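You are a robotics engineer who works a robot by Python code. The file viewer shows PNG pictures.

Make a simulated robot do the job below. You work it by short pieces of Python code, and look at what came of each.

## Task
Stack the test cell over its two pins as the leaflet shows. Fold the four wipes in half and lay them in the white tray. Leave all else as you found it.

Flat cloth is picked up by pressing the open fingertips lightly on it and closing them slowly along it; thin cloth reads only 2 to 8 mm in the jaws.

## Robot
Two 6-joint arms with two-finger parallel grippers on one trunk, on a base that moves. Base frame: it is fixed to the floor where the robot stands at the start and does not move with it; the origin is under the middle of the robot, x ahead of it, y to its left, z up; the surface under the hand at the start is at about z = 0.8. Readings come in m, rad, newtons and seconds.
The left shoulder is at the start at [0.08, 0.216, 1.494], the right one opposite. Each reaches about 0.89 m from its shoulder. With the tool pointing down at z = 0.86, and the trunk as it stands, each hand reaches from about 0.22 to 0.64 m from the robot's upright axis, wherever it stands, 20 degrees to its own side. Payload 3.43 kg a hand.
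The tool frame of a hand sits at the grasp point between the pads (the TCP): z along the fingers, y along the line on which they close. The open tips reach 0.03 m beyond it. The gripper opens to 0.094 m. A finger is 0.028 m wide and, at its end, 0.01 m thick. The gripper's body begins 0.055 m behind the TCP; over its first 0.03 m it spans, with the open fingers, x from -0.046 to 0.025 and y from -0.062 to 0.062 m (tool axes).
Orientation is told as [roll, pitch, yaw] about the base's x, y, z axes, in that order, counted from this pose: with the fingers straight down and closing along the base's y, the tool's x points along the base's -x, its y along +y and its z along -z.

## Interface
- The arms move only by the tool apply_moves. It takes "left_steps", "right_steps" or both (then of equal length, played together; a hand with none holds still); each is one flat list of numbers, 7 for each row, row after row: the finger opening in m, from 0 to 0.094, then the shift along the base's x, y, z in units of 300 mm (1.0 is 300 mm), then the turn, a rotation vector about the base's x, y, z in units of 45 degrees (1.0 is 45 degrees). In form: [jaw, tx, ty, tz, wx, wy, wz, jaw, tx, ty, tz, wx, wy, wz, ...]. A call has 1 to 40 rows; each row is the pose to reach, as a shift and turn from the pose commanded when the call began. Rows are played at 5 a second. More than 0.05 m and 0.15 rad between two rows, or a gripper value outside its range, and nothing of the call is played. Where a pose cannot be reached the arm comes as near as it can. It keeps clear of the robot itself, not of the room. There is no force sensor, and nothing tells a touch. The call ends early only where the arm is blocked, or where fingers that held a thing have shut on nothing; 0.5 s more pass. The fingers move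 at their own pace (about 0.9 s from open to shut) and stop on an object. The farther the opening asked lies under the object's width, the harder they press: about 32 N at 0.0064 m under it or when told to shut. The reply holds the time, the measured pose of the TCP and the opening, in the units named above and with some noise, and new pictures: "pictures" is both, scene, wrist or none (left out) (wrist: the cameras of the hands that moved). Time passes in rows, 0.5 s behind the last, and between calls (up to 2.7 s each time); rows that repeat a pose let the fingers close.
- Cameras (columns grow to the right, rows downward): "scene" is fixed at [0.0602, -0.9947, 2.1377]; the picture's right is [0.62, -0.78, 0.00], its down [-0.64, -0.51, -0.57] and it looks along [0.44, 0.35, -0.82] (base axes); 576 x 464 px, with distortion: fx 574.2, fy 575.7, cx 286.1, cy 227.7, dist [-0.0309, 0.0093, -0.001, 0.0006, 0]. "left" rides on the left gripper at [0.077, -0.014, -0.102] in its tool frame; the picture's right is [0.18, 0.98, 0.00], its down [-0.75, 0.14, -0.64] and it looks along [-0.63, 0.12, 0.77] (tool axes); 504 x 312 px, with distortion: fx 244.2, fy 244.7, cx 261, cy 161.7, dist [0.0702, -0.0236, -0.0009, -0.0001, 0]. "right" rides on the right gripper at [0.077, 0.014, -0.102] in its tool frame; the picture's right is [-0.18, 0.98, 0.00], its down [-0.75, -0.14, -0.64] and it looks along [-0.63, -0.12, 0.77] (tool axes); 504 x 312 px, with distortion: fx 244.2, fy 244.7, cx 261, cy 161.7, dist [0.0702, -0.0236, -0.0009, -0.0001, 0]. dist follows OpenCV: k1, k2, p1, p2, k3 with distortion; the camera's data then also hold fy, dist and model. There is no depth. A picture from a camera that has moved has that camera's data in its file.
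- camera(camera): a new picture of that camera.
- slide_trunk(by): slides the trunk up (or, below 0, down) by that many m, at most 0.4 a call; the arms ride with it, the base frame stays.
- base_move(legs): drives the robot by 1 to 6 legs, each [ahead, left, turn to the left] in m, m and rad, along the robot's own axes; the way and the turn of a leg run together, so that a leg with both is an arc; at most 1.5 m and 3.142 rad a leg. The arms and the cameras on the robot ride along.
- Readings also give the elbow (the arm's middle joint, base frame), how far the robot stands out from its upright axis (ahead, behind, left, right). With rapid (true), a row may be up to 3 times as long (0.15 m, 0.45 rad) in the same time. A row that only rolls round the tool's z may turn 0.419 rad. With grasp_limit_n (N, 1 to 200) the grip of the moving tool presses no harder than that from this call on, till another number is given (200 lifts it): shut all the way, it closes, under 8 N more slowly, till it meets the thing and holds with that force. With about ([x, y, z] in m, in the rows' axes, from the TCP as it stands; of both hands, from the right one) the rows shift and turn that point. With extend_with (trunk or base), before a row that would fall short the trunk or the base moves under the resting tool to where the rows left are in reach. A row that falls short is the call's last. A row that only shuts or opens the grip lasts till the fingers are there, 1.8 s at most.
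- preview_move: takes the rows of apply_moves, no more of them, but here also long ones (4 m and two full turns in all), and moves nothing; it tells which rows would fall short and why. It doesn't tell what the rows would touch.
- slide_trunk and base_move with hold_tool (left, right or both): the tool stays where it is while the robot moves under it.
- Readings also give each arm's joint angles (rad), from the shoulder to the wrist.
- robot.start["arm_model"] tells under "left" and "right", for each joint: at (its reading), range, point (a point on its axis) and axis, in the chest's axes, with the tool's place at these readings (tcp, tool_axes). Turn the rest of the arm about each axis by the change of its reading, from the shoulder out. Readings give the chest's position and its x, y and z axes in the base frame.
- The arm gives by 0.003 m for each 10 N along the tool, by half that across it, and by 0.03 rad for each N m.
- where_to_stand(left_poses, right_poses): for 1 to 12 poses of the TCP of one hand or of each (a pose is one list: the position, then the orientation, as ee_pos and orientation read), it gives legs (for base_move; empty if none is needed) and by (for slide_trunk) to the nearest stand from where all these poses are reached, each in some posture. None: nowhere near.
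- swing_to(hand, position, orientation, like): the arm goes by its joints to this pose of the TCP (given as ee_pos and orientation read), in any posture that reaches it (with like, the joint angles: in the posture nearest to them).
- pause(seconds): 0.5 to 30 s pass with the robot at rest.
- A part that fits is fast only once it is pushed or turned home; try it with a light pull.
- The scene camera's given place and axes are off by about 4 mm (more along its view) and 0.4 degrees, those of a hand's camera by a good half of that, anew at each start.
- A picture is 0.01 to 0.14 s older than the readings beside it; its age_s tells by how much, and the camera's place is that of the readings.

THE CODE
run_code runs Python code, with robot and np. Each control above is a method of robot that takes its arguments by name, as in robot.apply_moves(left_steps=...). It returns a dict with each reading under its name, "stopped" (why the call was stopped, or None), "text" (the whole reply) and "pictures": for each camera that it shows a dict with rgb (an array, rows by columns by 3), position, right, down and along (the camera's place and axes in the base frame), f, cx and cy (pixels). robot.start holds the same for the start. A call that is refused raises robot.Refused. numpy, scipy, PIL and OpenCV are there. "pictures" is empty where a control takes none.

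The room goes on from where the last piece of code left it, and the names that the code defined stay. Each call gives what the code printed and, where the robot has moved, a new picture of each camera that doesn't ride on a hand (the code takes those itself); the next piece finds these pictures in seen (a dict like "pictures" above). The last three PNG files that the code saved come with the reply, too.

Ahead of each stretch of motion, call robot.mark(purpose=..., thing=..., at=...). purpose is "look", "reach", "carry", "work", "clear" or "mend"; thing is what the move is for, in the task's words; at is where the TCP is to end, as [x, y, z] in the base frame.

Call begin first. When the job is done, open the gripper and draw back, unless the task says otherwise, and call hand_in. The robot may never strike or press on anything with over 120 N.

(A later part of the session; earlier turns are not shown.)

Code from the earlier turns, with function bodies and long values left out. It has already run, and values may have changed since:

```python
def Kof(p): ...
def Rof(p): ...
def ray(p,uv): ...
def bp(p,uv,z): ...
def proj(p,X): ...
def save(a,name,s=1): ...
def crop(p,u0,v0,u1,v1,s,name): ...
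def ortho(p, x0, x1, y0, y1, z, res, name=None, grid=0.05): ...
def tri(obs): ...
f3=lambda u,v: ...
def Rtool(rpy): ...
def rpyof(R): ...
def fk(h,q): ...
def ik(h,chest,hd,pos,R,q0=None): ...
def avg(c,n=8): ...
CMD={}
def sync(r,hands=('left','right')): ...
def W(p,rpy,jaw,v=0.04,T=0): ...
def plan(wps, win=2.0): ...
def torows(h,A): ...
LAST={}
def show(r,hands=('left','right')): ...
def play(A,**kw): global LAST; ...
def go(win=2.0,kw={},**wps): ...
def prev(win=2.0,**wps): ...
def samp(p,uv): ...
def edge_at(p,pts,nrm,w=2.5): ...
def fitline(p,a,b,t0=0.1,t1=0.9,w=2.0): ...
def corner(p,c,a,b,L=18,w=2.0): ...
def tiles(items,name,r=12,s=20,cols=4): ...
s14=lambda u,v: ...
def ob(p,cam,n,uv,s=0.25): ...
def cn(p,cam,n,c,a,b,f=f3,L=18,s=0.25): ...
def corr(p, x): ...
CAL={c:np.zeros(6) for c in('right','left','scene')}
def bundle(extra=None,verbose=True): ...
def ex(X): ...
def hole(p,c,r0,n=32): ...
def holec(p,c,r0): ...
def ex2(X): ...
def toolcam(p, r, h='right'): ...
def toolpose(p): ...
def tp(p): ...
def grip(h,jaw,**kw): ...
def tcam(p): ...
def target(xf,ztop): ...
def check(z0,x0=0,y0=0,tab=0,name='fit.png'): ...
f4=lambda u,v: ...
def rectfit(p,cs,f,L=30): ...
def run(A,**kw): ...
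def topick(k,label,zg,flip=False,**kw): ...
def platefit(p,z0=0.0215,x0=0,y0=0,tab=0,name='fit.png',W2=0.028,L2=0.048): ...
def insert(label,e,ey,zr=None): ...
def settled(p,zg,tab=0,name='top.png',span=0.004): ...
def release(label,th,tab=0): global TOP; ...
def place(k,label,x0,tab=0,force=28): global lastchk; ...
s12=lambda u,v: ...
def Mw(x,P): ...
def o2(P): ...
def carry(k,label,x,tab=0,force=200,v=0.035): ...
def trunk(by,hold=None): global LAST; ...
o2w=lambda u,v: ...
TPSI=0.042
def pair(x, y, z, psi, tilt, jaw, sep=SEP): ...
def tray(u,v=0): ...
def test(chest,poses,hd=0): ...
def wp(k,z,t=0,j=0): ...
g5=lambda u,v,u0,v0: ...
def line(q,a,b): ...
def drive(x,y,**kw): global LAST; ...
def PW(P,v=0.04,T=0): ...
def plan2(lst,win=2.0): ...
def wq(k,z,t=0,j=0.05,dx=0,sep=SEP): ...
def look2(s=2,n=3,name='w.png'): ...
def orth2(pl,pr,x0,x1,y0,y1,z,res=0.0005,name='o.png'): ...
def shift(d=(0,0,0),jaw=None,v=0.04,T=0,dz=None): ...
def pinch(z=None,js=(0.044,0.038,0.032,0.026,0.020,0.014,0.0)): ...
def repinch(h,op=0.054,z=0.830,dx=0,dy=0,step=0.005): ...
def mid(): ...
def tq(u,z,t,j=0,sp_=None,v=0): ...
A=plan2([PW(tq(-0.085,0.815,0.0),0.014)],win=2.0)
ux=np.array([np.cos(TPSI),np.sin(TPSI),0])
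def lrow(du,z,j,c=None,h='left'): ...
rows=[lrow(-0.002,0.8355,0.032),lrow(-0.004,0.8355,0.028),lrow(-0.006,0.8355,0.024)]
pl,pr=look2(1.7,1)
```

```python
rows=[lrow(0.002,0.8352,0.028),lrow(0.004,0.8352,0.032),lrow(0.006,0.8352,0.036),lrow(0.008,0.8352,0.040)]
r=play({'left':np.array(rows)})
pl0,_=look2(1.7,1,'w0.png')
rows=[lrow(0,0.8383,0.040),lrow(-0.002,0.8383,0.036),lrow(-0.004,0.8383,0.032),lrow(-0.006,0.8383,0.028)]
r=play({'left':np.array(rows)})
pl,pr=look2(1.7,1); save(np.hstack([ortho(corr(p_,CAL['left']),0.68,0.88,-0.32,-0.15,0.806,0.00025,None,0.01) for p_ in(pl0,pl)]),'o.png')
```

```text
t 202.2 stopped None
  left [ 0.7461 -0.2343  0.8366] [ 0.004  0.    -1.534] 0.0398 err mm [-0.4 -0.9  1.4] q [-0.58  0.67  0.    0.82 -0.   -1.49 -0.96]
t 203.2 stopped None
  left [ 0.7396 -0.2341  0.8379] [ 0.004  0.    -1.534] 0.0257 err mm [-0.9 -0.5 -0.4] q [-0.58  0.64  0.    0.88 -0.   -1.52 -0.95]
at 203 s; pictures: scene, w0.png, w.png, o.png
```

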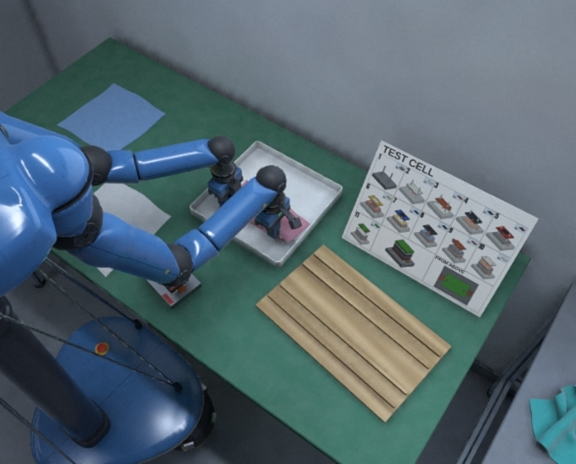

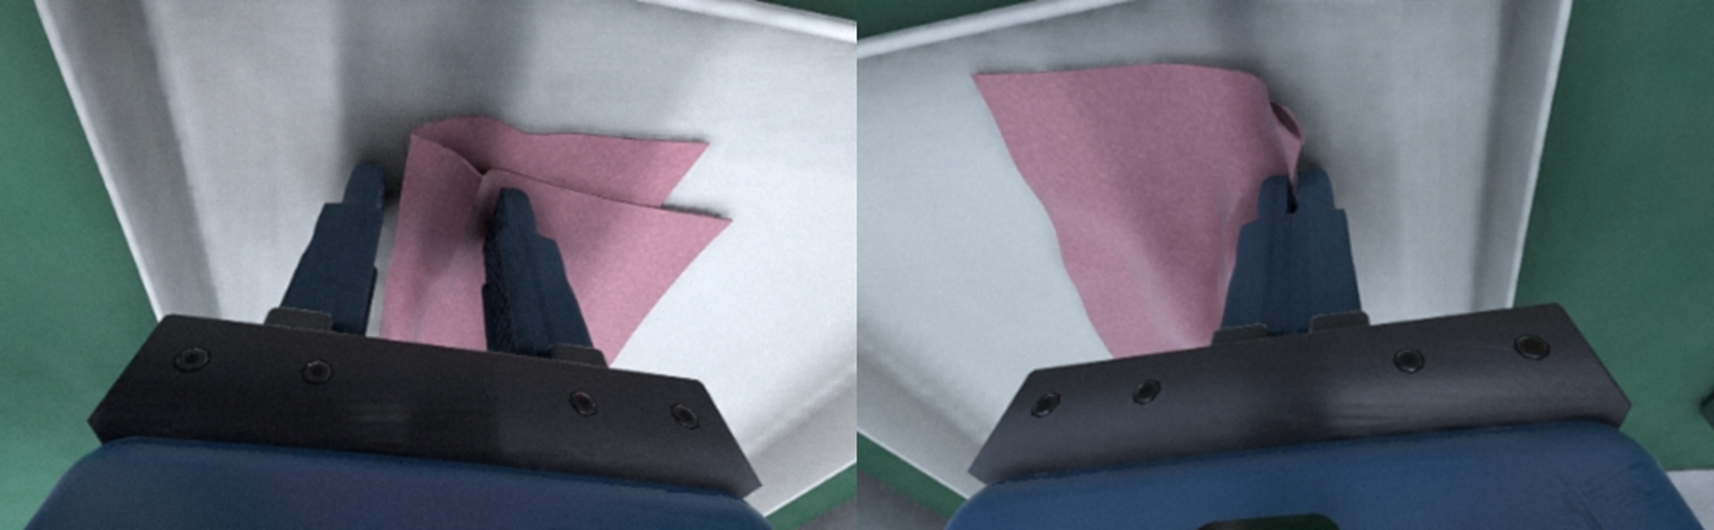

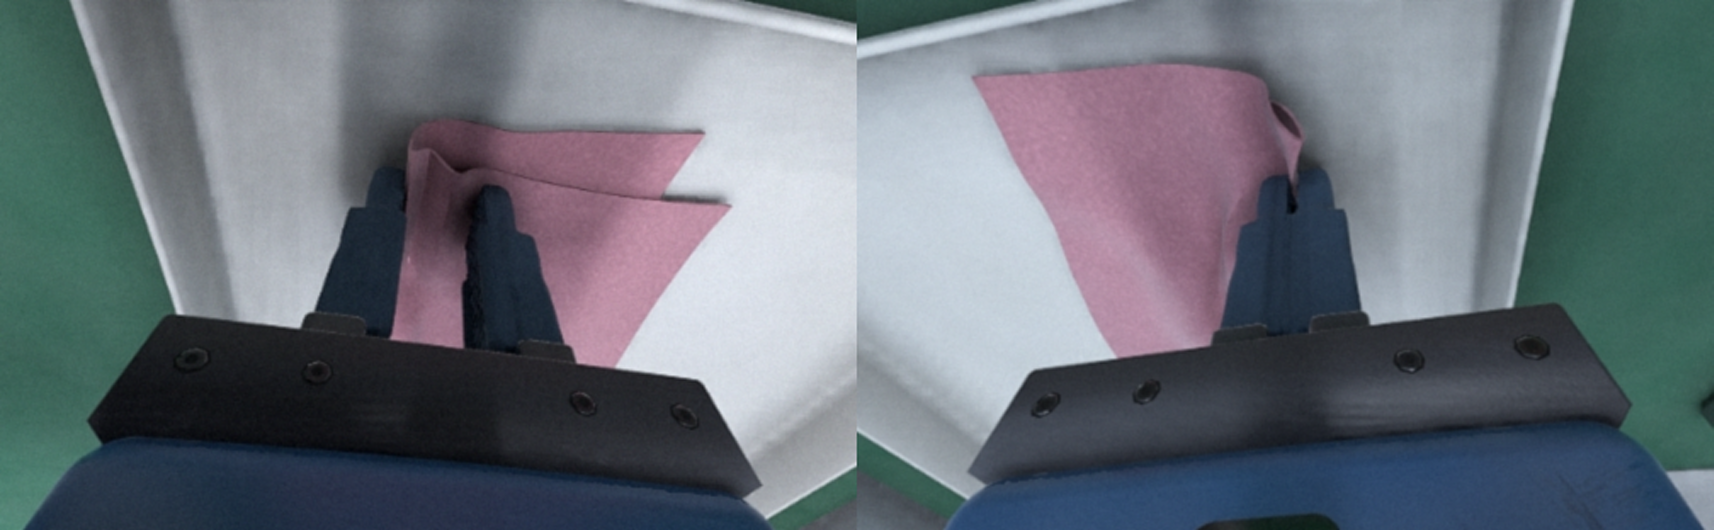

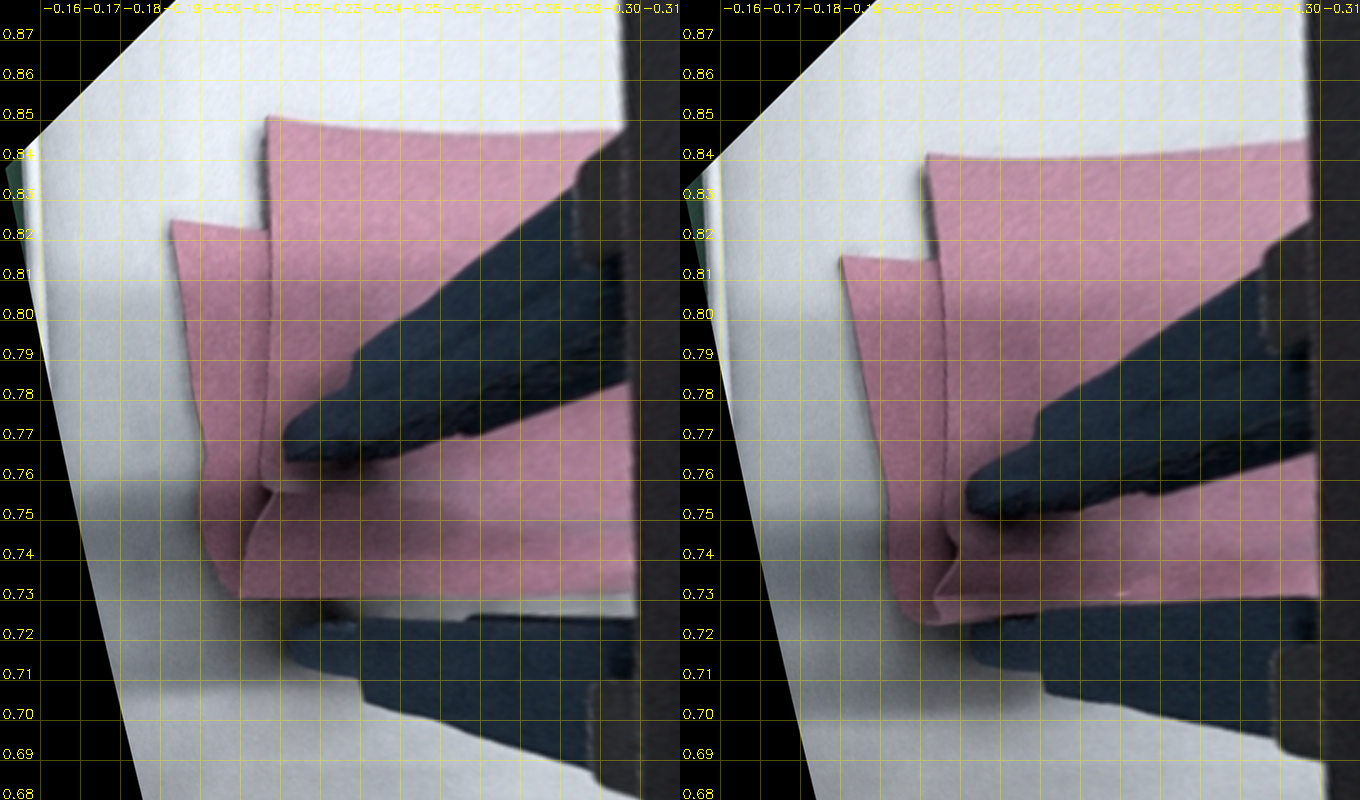

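```python
L=[lrow(0,0.8425,0.026),lrow(-0.002,0.8428,0.026),lrow(-0.008,0.8428,0.026),lrow(-0.016,0.8428,0.026),lrow(-0.025,0.8428,0.026),lrow(-0.033,0.845,0.026),lrow(-0.036,0.855,0.026),lrow(-0.036,0.875,0.03),lrow(-0.034,0.90,0.035),lrow(-0.03,0.92,0.04),lrow(-0.028,0.93,0.04)]
rr=lambda *a:lrow(*a,h='right')
R_=[rr(0,0.8467,0.02),rr(-0.006,0.846,0.02),rr(-0.011,0.844,0.02),rr(-0.017,0.843,0.02),rr(-0.024,0.843,0.02),rr(-0.031,0.845,0.02),rr(-0.034,0.855,0.02),rr(-0.034,0.875,0.025),rr(-0.032,0.90,0.035),rr(-0.028,0.92,0.04),rr(-0.026,0.93,0.04)]
robot.mark(purpose='clear',thing='pink wipe',at=R_[-1][:3].tolist())
r=run({'left':np.array(L),'right':np.array(R_)})
pl,pr=look2(1.7,2); orth2(pl,pr,0.64,0.90,-0.50,-0.13,0.807)
```

```text
Traceback (most recent call last):
  File "code69", line 6, in <module>
    r=run({'left':np.array(L),'right':np.array(R_)})
  File "code23", line 9, in run
    if 'would fall short' in pv['text']: raise RuntimeError(pv['text'])
                                         ^^^^^^^^^^^^^^^^^^^^^^^^^^^^^^
RuntimeError: right hand would fall short: row 11 (row 11: joint 5 at its end (1 is at the shoulder); short by 0.005 m and 0.0 rad; the last pose is in reach with the trunk moved by 0.05 m; with extend_with the robot looks for a place from which the rows are in reach)
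at 203 s; pictures: scene
```

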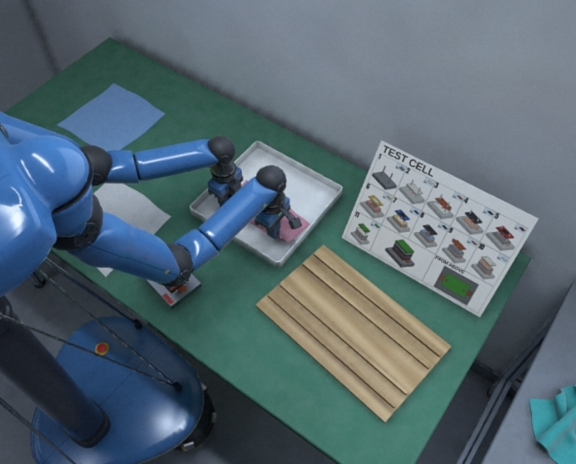

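```python
L=L[:8]+[lrow(-0.028,0.893,0.035),lrow(-0.02,0.90,0.04)]
R_=R_[:8]+[rr(-0.026,0.893,0.035),rr(-0.018,0.90,0.04)]
robot.mark(purpose='clear',thing='pink wipe',at=R_[-1][:3].tolist())
r=run({'left':np.array(L),'right':np.array(R_)})
pl,pr=look2(1.7,2); orth2(pl,pr,0.64,0.90,-0.50,-0.13,0.807)
```

```text
t 205.7 stopped None
  left [ 0.7206 -0.2348  0.8994] [ 0.005 -0.002 -1.534] 0.0398 err mm [ 0.1 -0.3 -0.6] q [-0.6   0.57  0.    1.2  -0.   -1.76 -0.93]
  right [ 0.7181 -0.4054  0.9   ] [ 0.    -0.002  1.614] 0.0398 err mm [0.4 0.3 0. ] q [ 0.11  0.29  0.    1.64  0.   -1.93 -1.72]
at 206 s; pictures: scene, w.png, o.png
```

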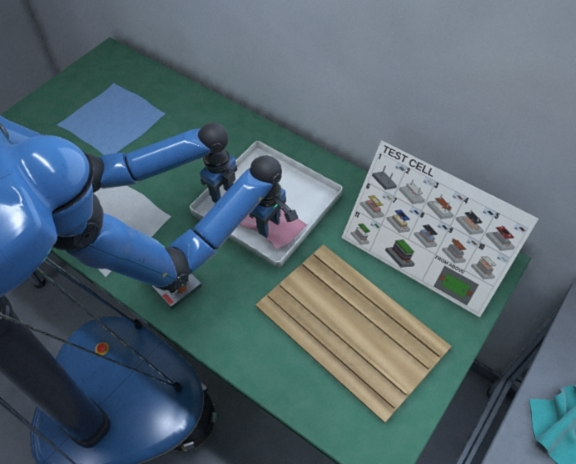

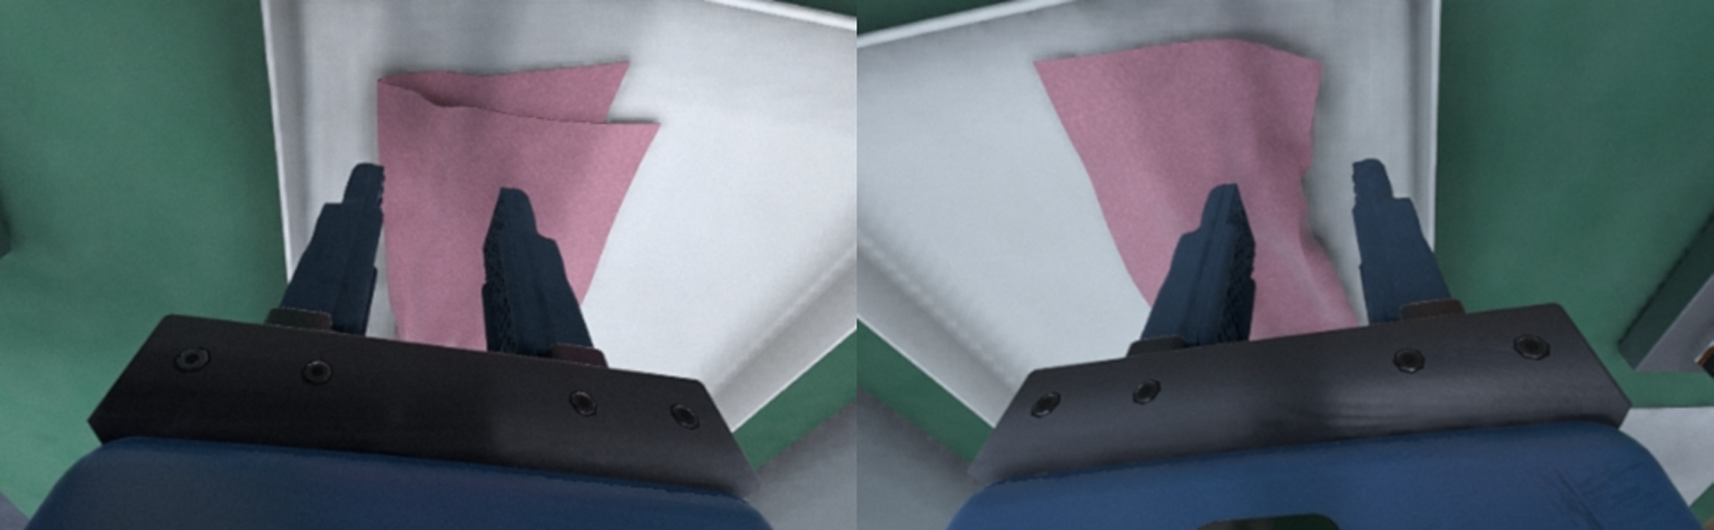

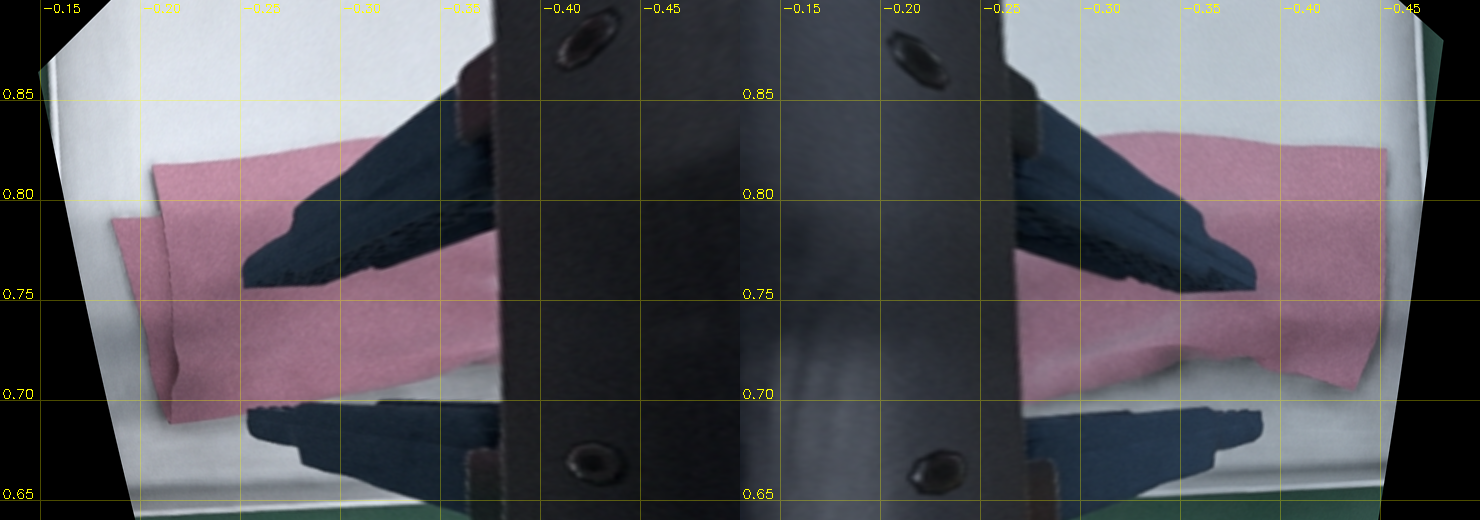

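```python
yw=-np.pi/2-np.radians(20); g=np.array([0.790,-0.2003,0.834])
robot.mark(purpose='mend',thing='pink wipe',at=g.tolist())
r=run(plan(dict(left=[W(g+[-0.003,0,0.03],yw,0.045,0.025),W(g+[0,0,0.008],yw,0.045,0.012),W(g,yw,0.045,0.004)]),win=1.5))
pl=avg('left',2); save(pl['rgb'],'w.png',3)
ortho(corr(pl,CAL['left']),0.66,0.86,-0.32,-0.15,0.806,0.00025,'o.png',0.01);
```

```text
t 207.7 stopped None
  left [ 0.7899 -0.2011  0.836 ] [ 0.003  0.    -1.925] 0.0447 err mm [-0.1 -0.8  2. ] q [-0.49  0.79  0.    0.6   0.   -1.38 -1.44]
at 208 s; pictures: scene, w.png, o.png
```

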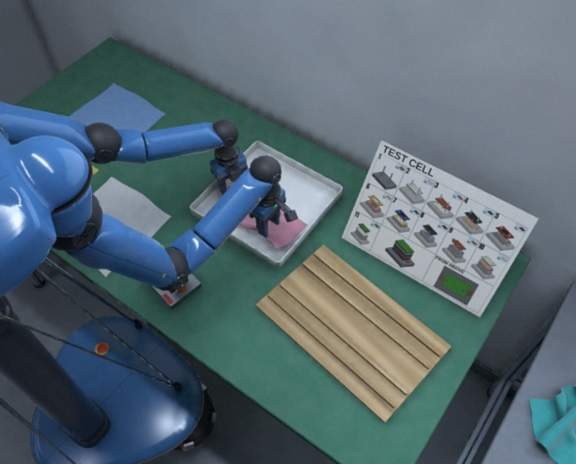

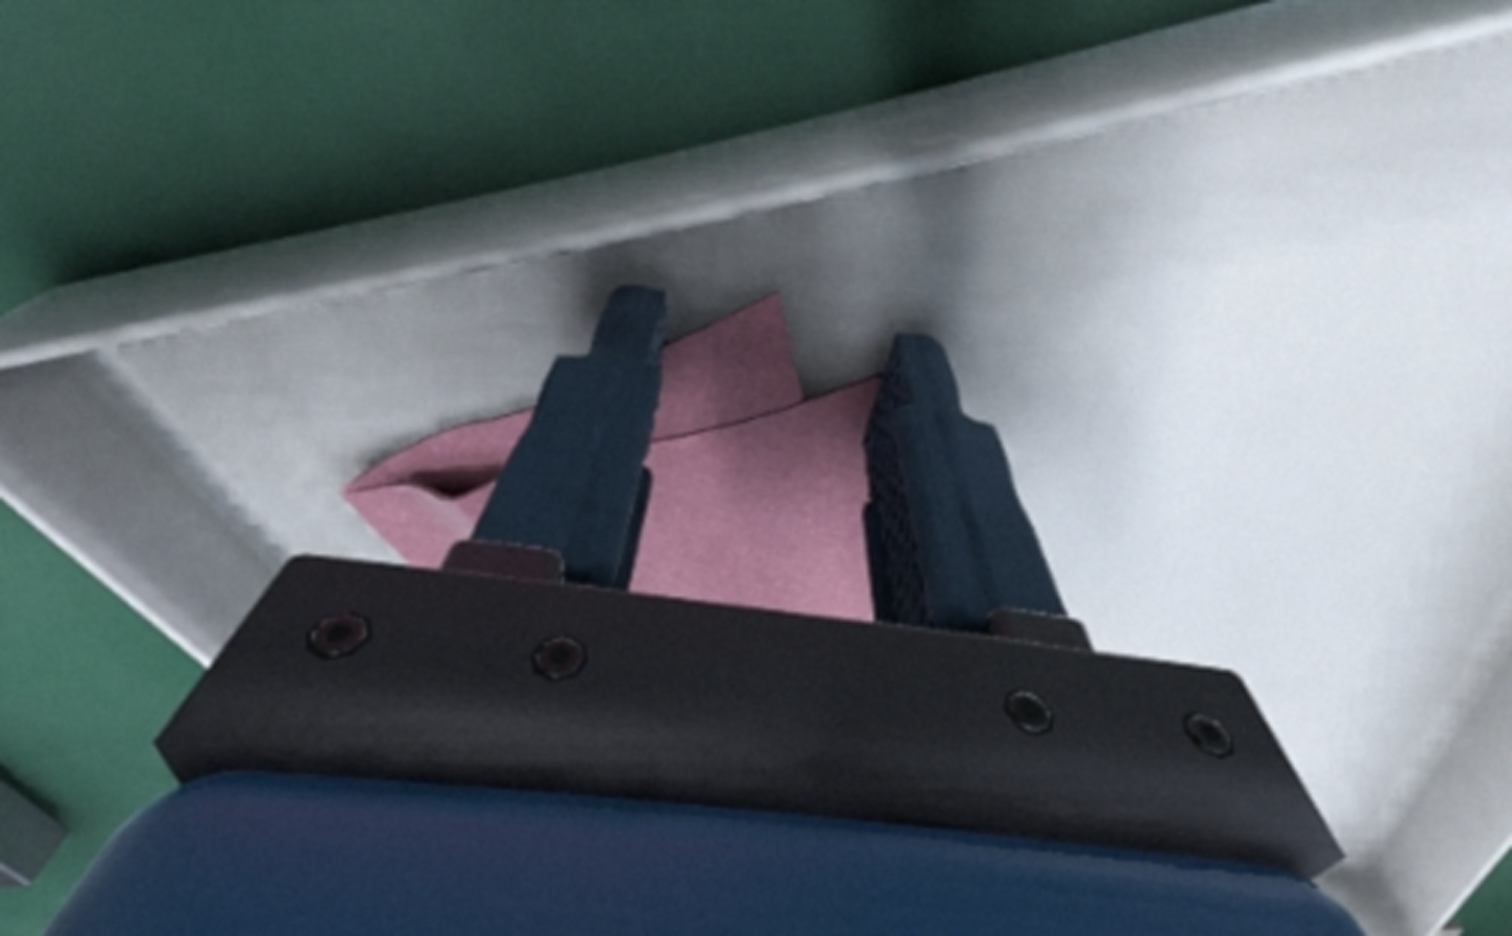

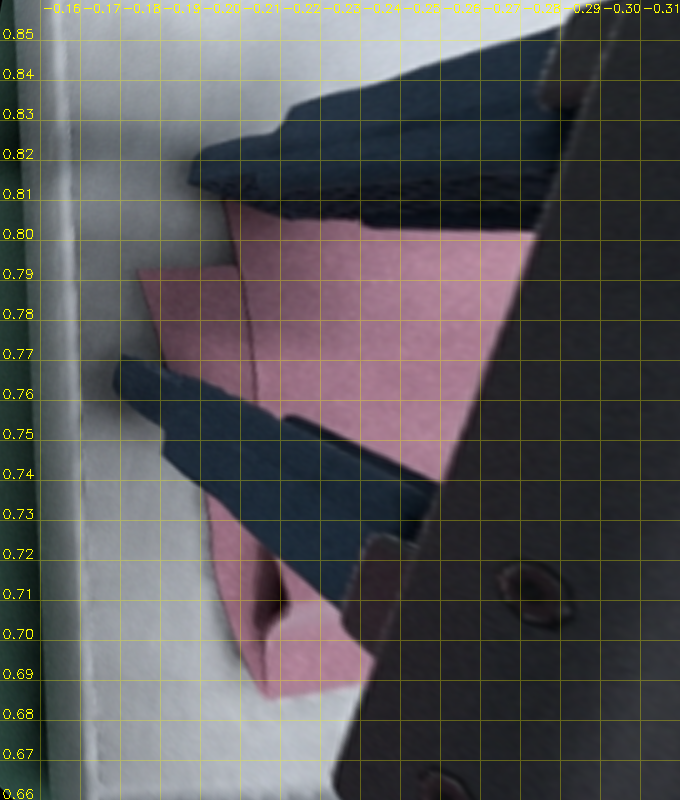

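```python
rows=[]
for j in(0.039,0.033,0.027):
    a=CMD['left'].copy(); a[6]=j; rows.append(a)
r=play({'left':np.array(rows)})
pl=avg('left',2); save(pl['rgb'],'w.png',3)
ortho(corr(pl,CAL['left']),0.66,0.86,-0.32,-0.15,0.806,0.00025,'o.png',0.01);
```

```text
t 210.5 stopped None
  left [ 0.7906 -0.2012  0.8359] [ 0.003 -0.003 -1.923] 0.027 err mm [ 0.6 -0.9  1.9] q [-0.48  0.79  0.    0.59  0.   -1.38 -1.44]
at 211 s; pictures: scene, w.png, o.png
```

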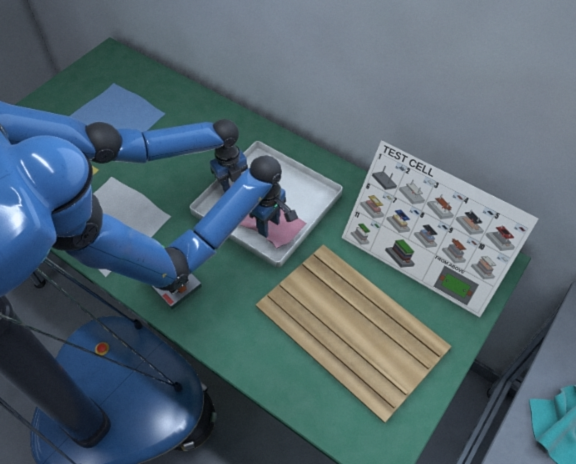

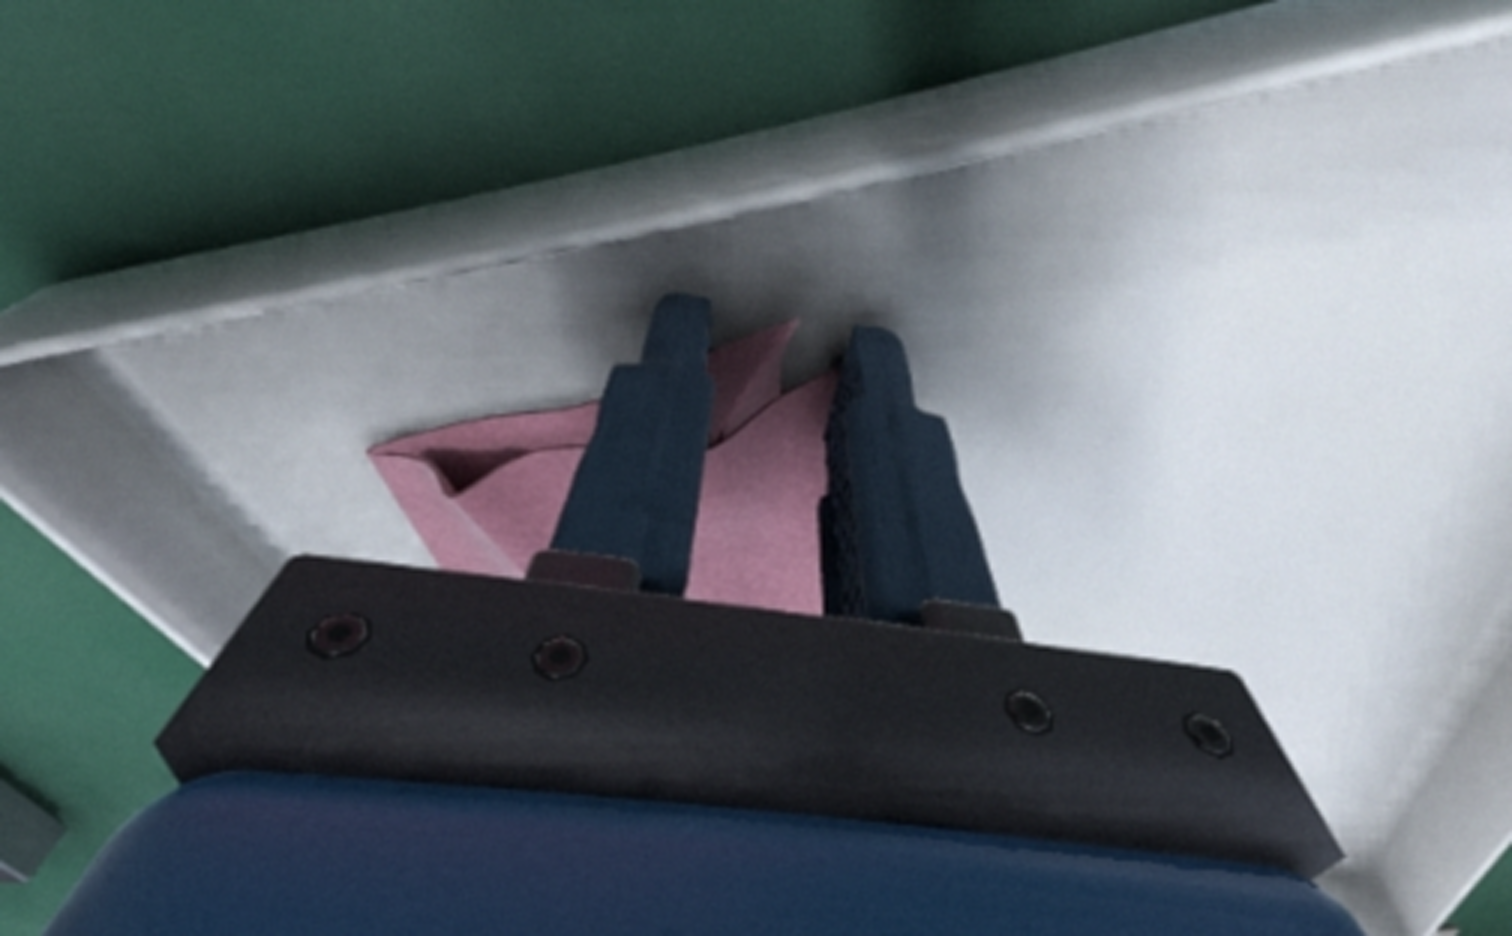

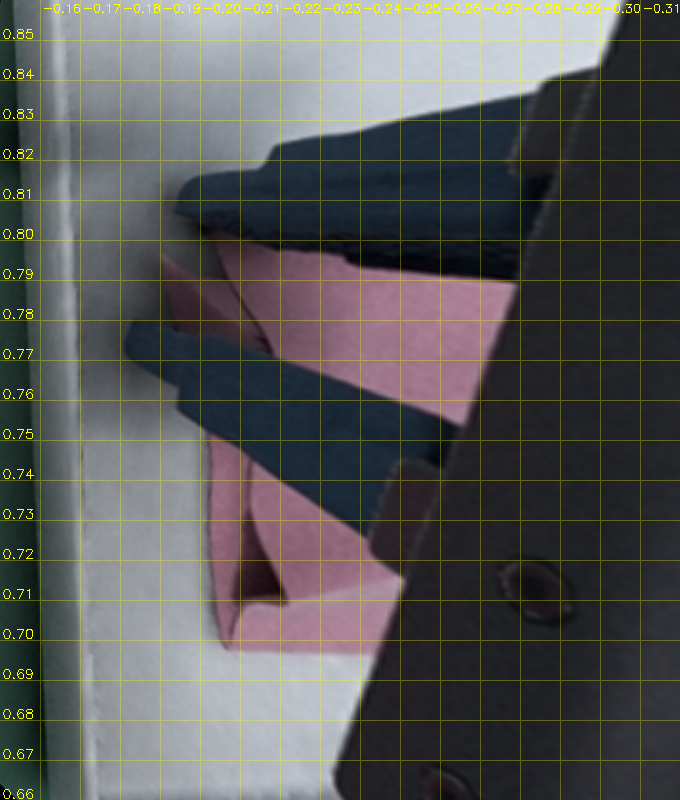

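```python
c=CMD['left'].copy()
robot.mark(purpose='clear',thing='pink wipe',at=[c[0]-0.03,c[1]+0.02,0.90])
r=run(plan(dict(left=[W([c[0],c[1],0.855],c[5],0.027,0.01),W([c[0]-0.03,c[1]-0.01,0.90],-np.pi/2+0.022,0.05,0.025)]),win=1.5))
pl,pr=look2(1.7,2); orth2(pl,pr,0.64,0.90,-0.50,-0.13,0.807); crop(pl,150,0,420,200,5,'a.png')
```

```text
t 212.8 stopped None
  left [ 0.7594 -0.2103  0.8997] [ 0.    -0.002 -1.548] 0.0512 err mm [-0.6  0.  -0.3] q [-0.52  0.64  0.    1.07  0.   -1.71 -1.02]
at 213 s; pictures: scene, w.png, o.png, a.png
```

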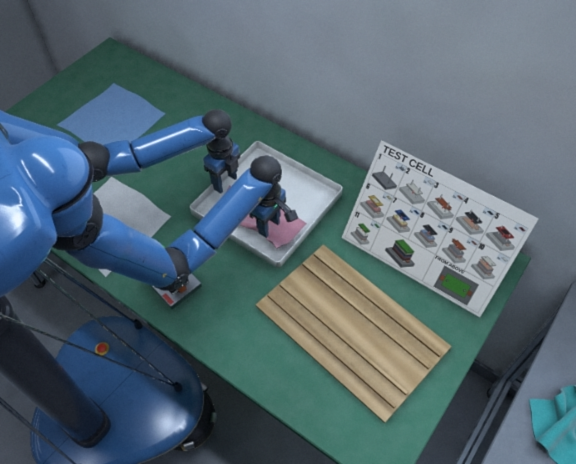

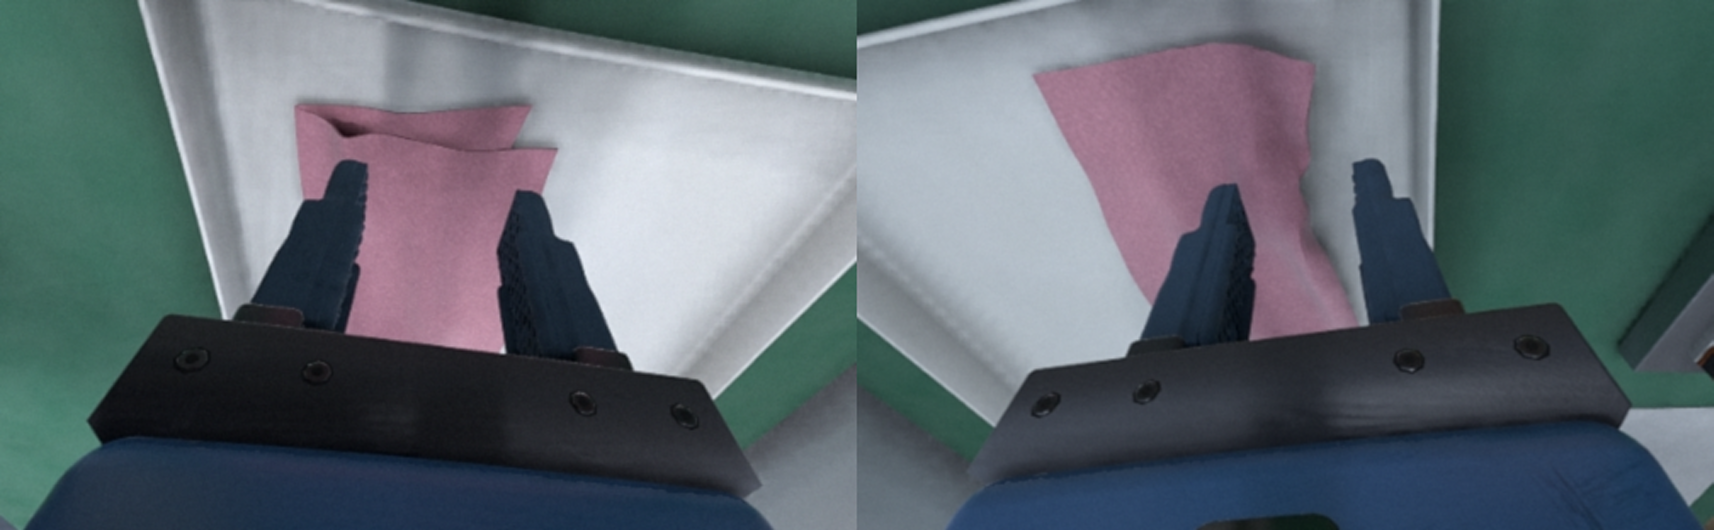

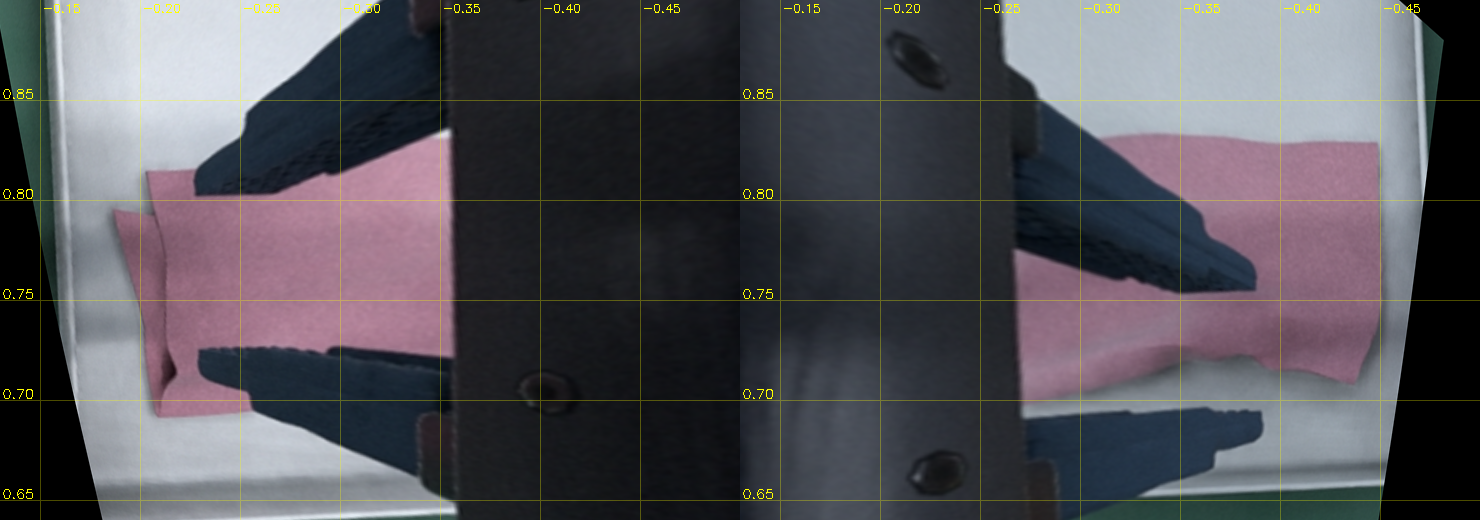

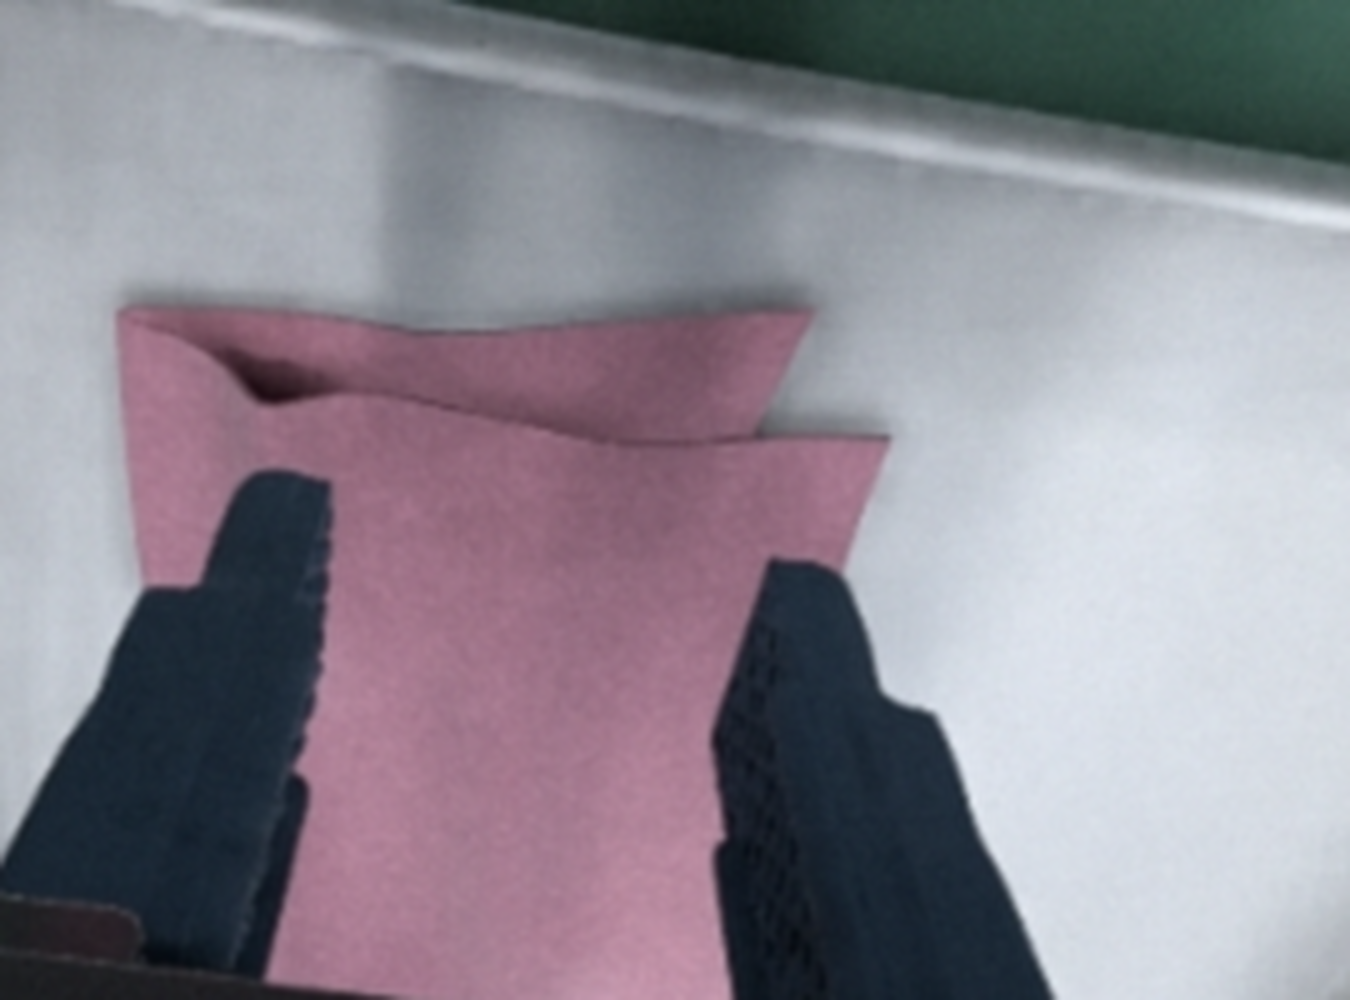

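```python
robot.mark(purpose='reach',thing='blue wipe',at=[0.770,0.221,0.830])
r=drive(0.19,0.17)
S4=avg('scene',4); save(S4['rgb'],'s.png',2.5)
A=plan2([PW(wq('blue',0.85,dx=-0.005),0.04),PW(wq('blue',0.812),0.02),PW(wq('blue',0.7985),0.005)])
r=run(A)
pl,pr=look2(1.7,2); orth2(pl,pr,0.59,0.95,0.125,0.485,0.801)
```

```text
t 214.8 stopped None
  left [0.7591 0.1054 0.9   ] [ 0.    -0.007 -1.546] 0.0512 err mm [0. 0. 0.] q [-0.52  0.64  0.    1.07  0.   -1.71 -1.02]
  right [ 0.7179 -0.0898  0.9011] [-0.002  0.003  1.616] 0.0398 err mm [0. 0. 0.] q [ 0.11  0.29  0.    1.64  0.   -1.92 -1.72]
[0.19, 0.1743, 1.3659] [0.1874, 0.1679, 0.001] None []
t 218.5 stopped None
  left [0.7667 0.3884 0.8317] [ 0.002  0.003 -1.548] 0.0497 err mm [ 0.2 -2.9  1.5] q [ 0.    0.41  0.    1.24 -0.   -1.65 -1.55]
  right [0.7702 0.2189 0.8315] [ 0.002 -0.007  1.59 ] 0.0489 err mm [ 0.1 -2.4  1.3] q [-0.48  0.67  0.    0.8   0.01 -1.47 -1.11]
at 219 s; pictures: scene, s.png, w.png, o.png
```

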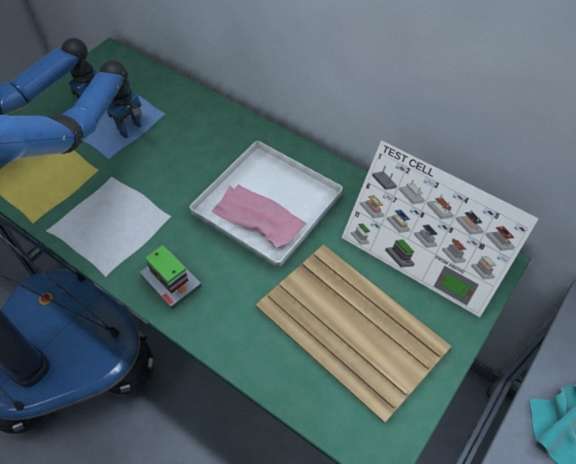

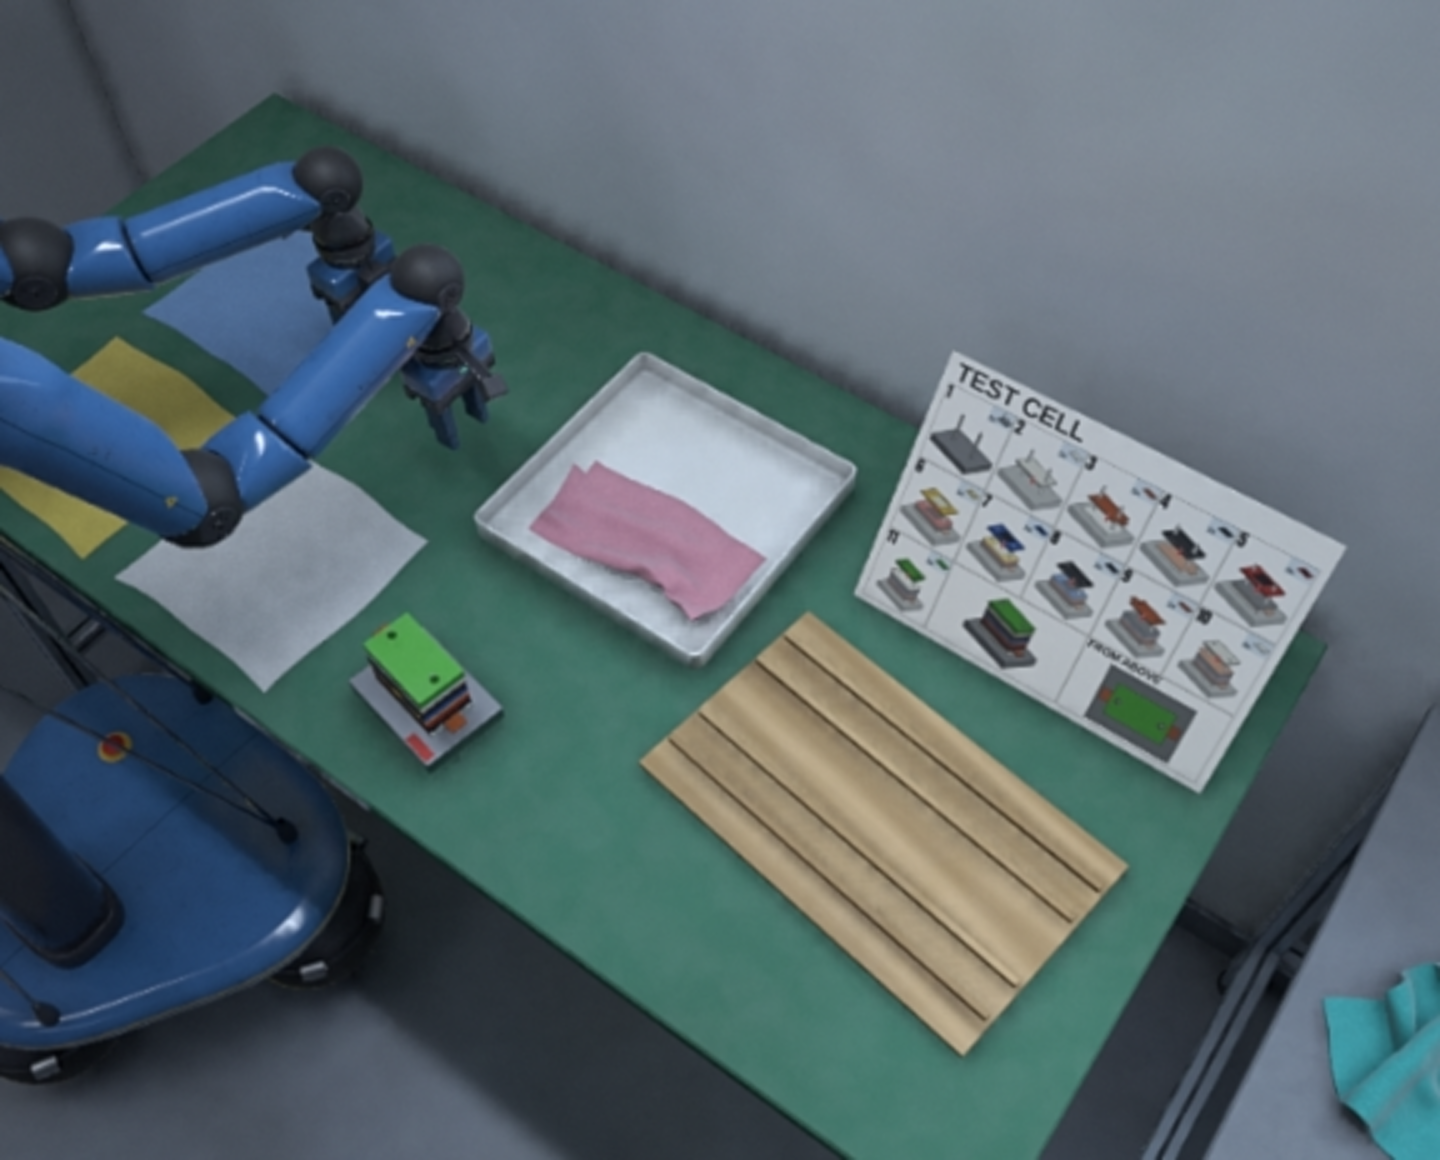

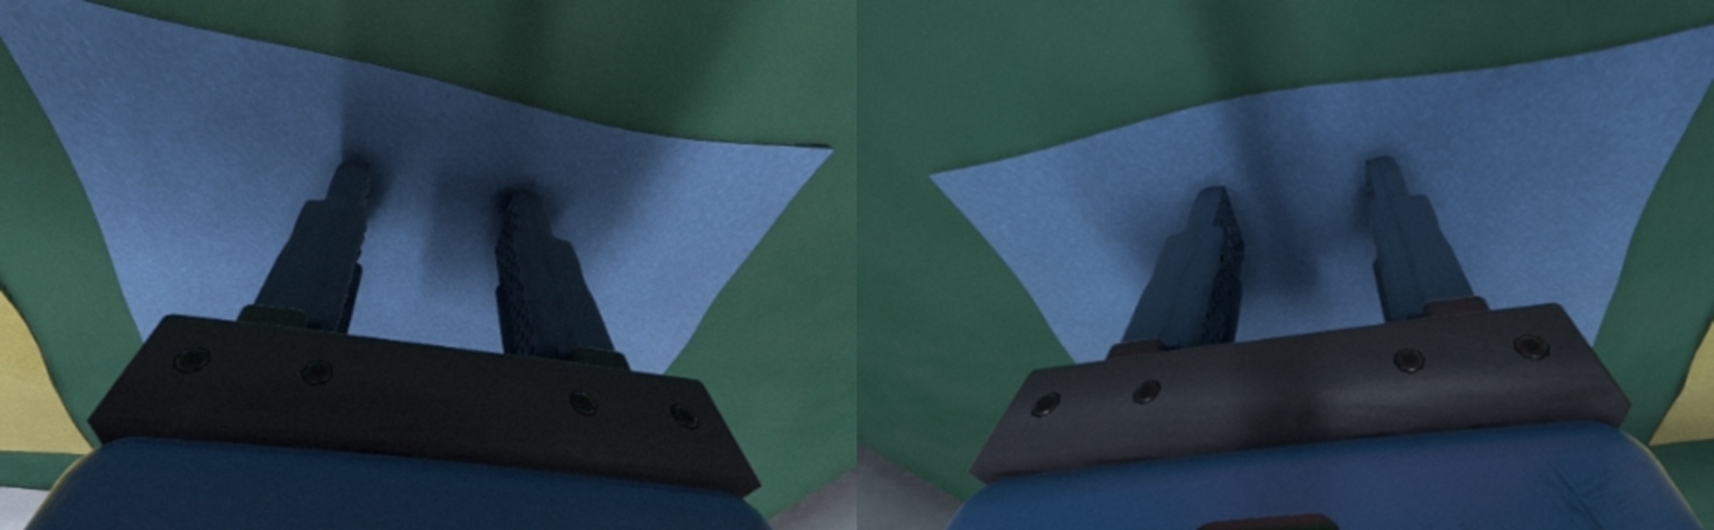

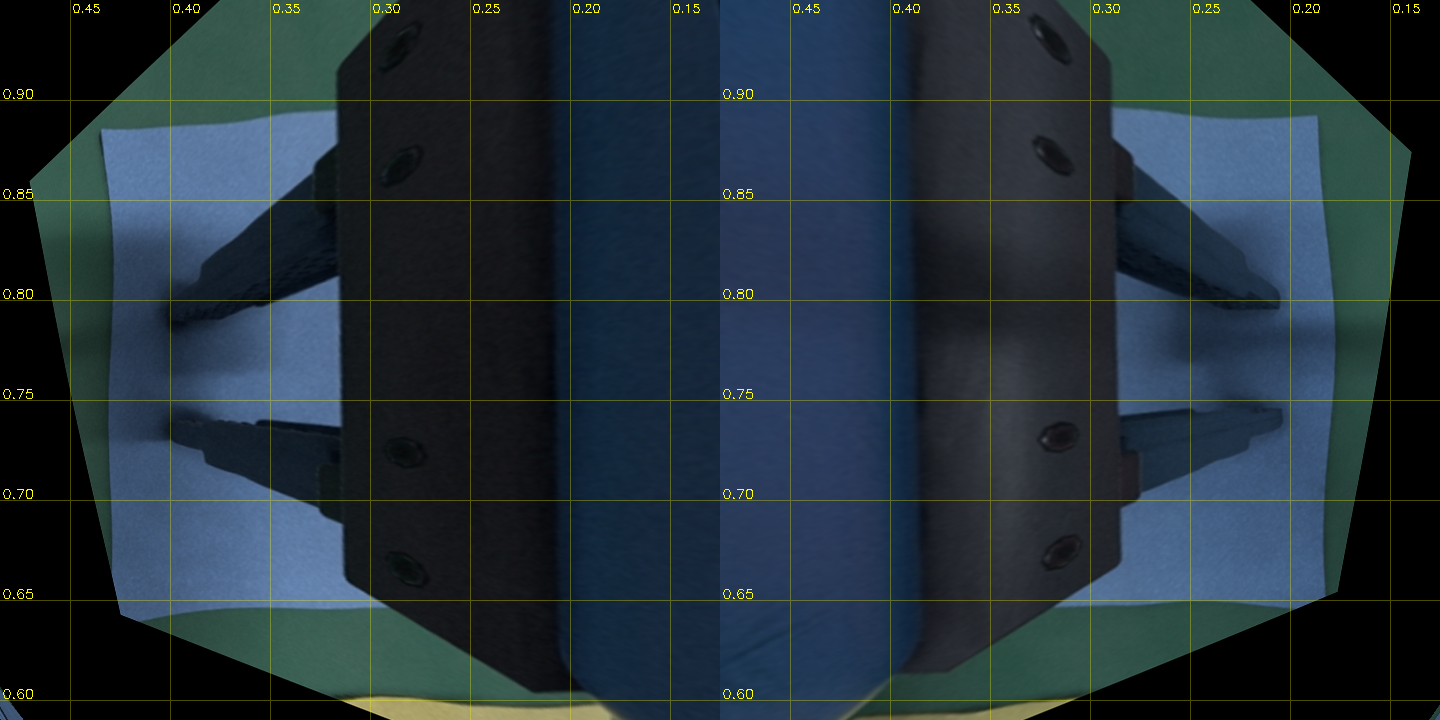

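```python
def halves(pl,pr,psi=0.022,z=0.801):
    out={}
    for h,p,s in(('left',pl,1),('right',pr,-1)):
        q=corr(p,CAL[h]); t=np.array(LAST[h+'_ee_pos']); d=np.array([np.cos(psi),np.sin(psi),0]); n=np.array([-d[1],d[0],0]); res=[]
        for sg in(1,-1):
            ss=np.arange(0.075,0.15,0.0005); X=np.r_[t[:2],z]+s*0.005*n+sg*ss[:,None]*d
            u=proj(q,X); I=samp(p,u); ch=I/I.sum(1,keepdims=True); ref=ch[:6].mean(0); D=np.linalg.norm(ch-ref,axis=1)
            ins=(u[:,0]>1)&(u[:,0]<502)&(u[:,1]>1); D[~ins]=0
            res.append(ss[np.argmax(D>0.5*D.max())]*1000)
        out[h]=res; print(h,'far %.1f near %.1f diff %.1f'%(res[0],res[1],res[0]-res[1]),'opening',LAST[h+'_opening'],'roll',round(LAST[h+'_orientation'][0],3))
    return out
halves(pl,pr)
robot.mark(purpose='work',thing='fold blue wipe',at=[0.770,0.219,0.830])
r=pinch(None,(0.044,0.038,0.032))
pl,pr=look2(1.7,2); halves(pl,pr)
```

```text
left far 121.5 near 123.0 diff -1.5 opening 0.0497 roll 0.002
right far 121.0 near 124.0 diff -3.0 opening 0.0489 roll 0.002
t 220.3 stopped None
  left [0.7656 0.3885 0.8317] [ 0.002  0.003 -1.548] 0.0294 err mm [-0.9 -2.8  1.5] q [ 0.    0.41  0.    1.24 -0.   -1.65 -1.55]
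  right [0.7697 0.2188 0.8315] [ 0.003 -0.005  1.588] 0.0307 err mm [-0.4 -2.5  1.3] q [-0.48  0.67  0.    0.8   0.   -1.47 -1.1 ]
left far 122.0 near 118.0 diff 4.0 opening 0.0294 roll 0.002
right far 118.5 near 115.0 diff 3.5 opening 0.0307 roll 0.003
at 220 s; pictures: scene, w.png
```

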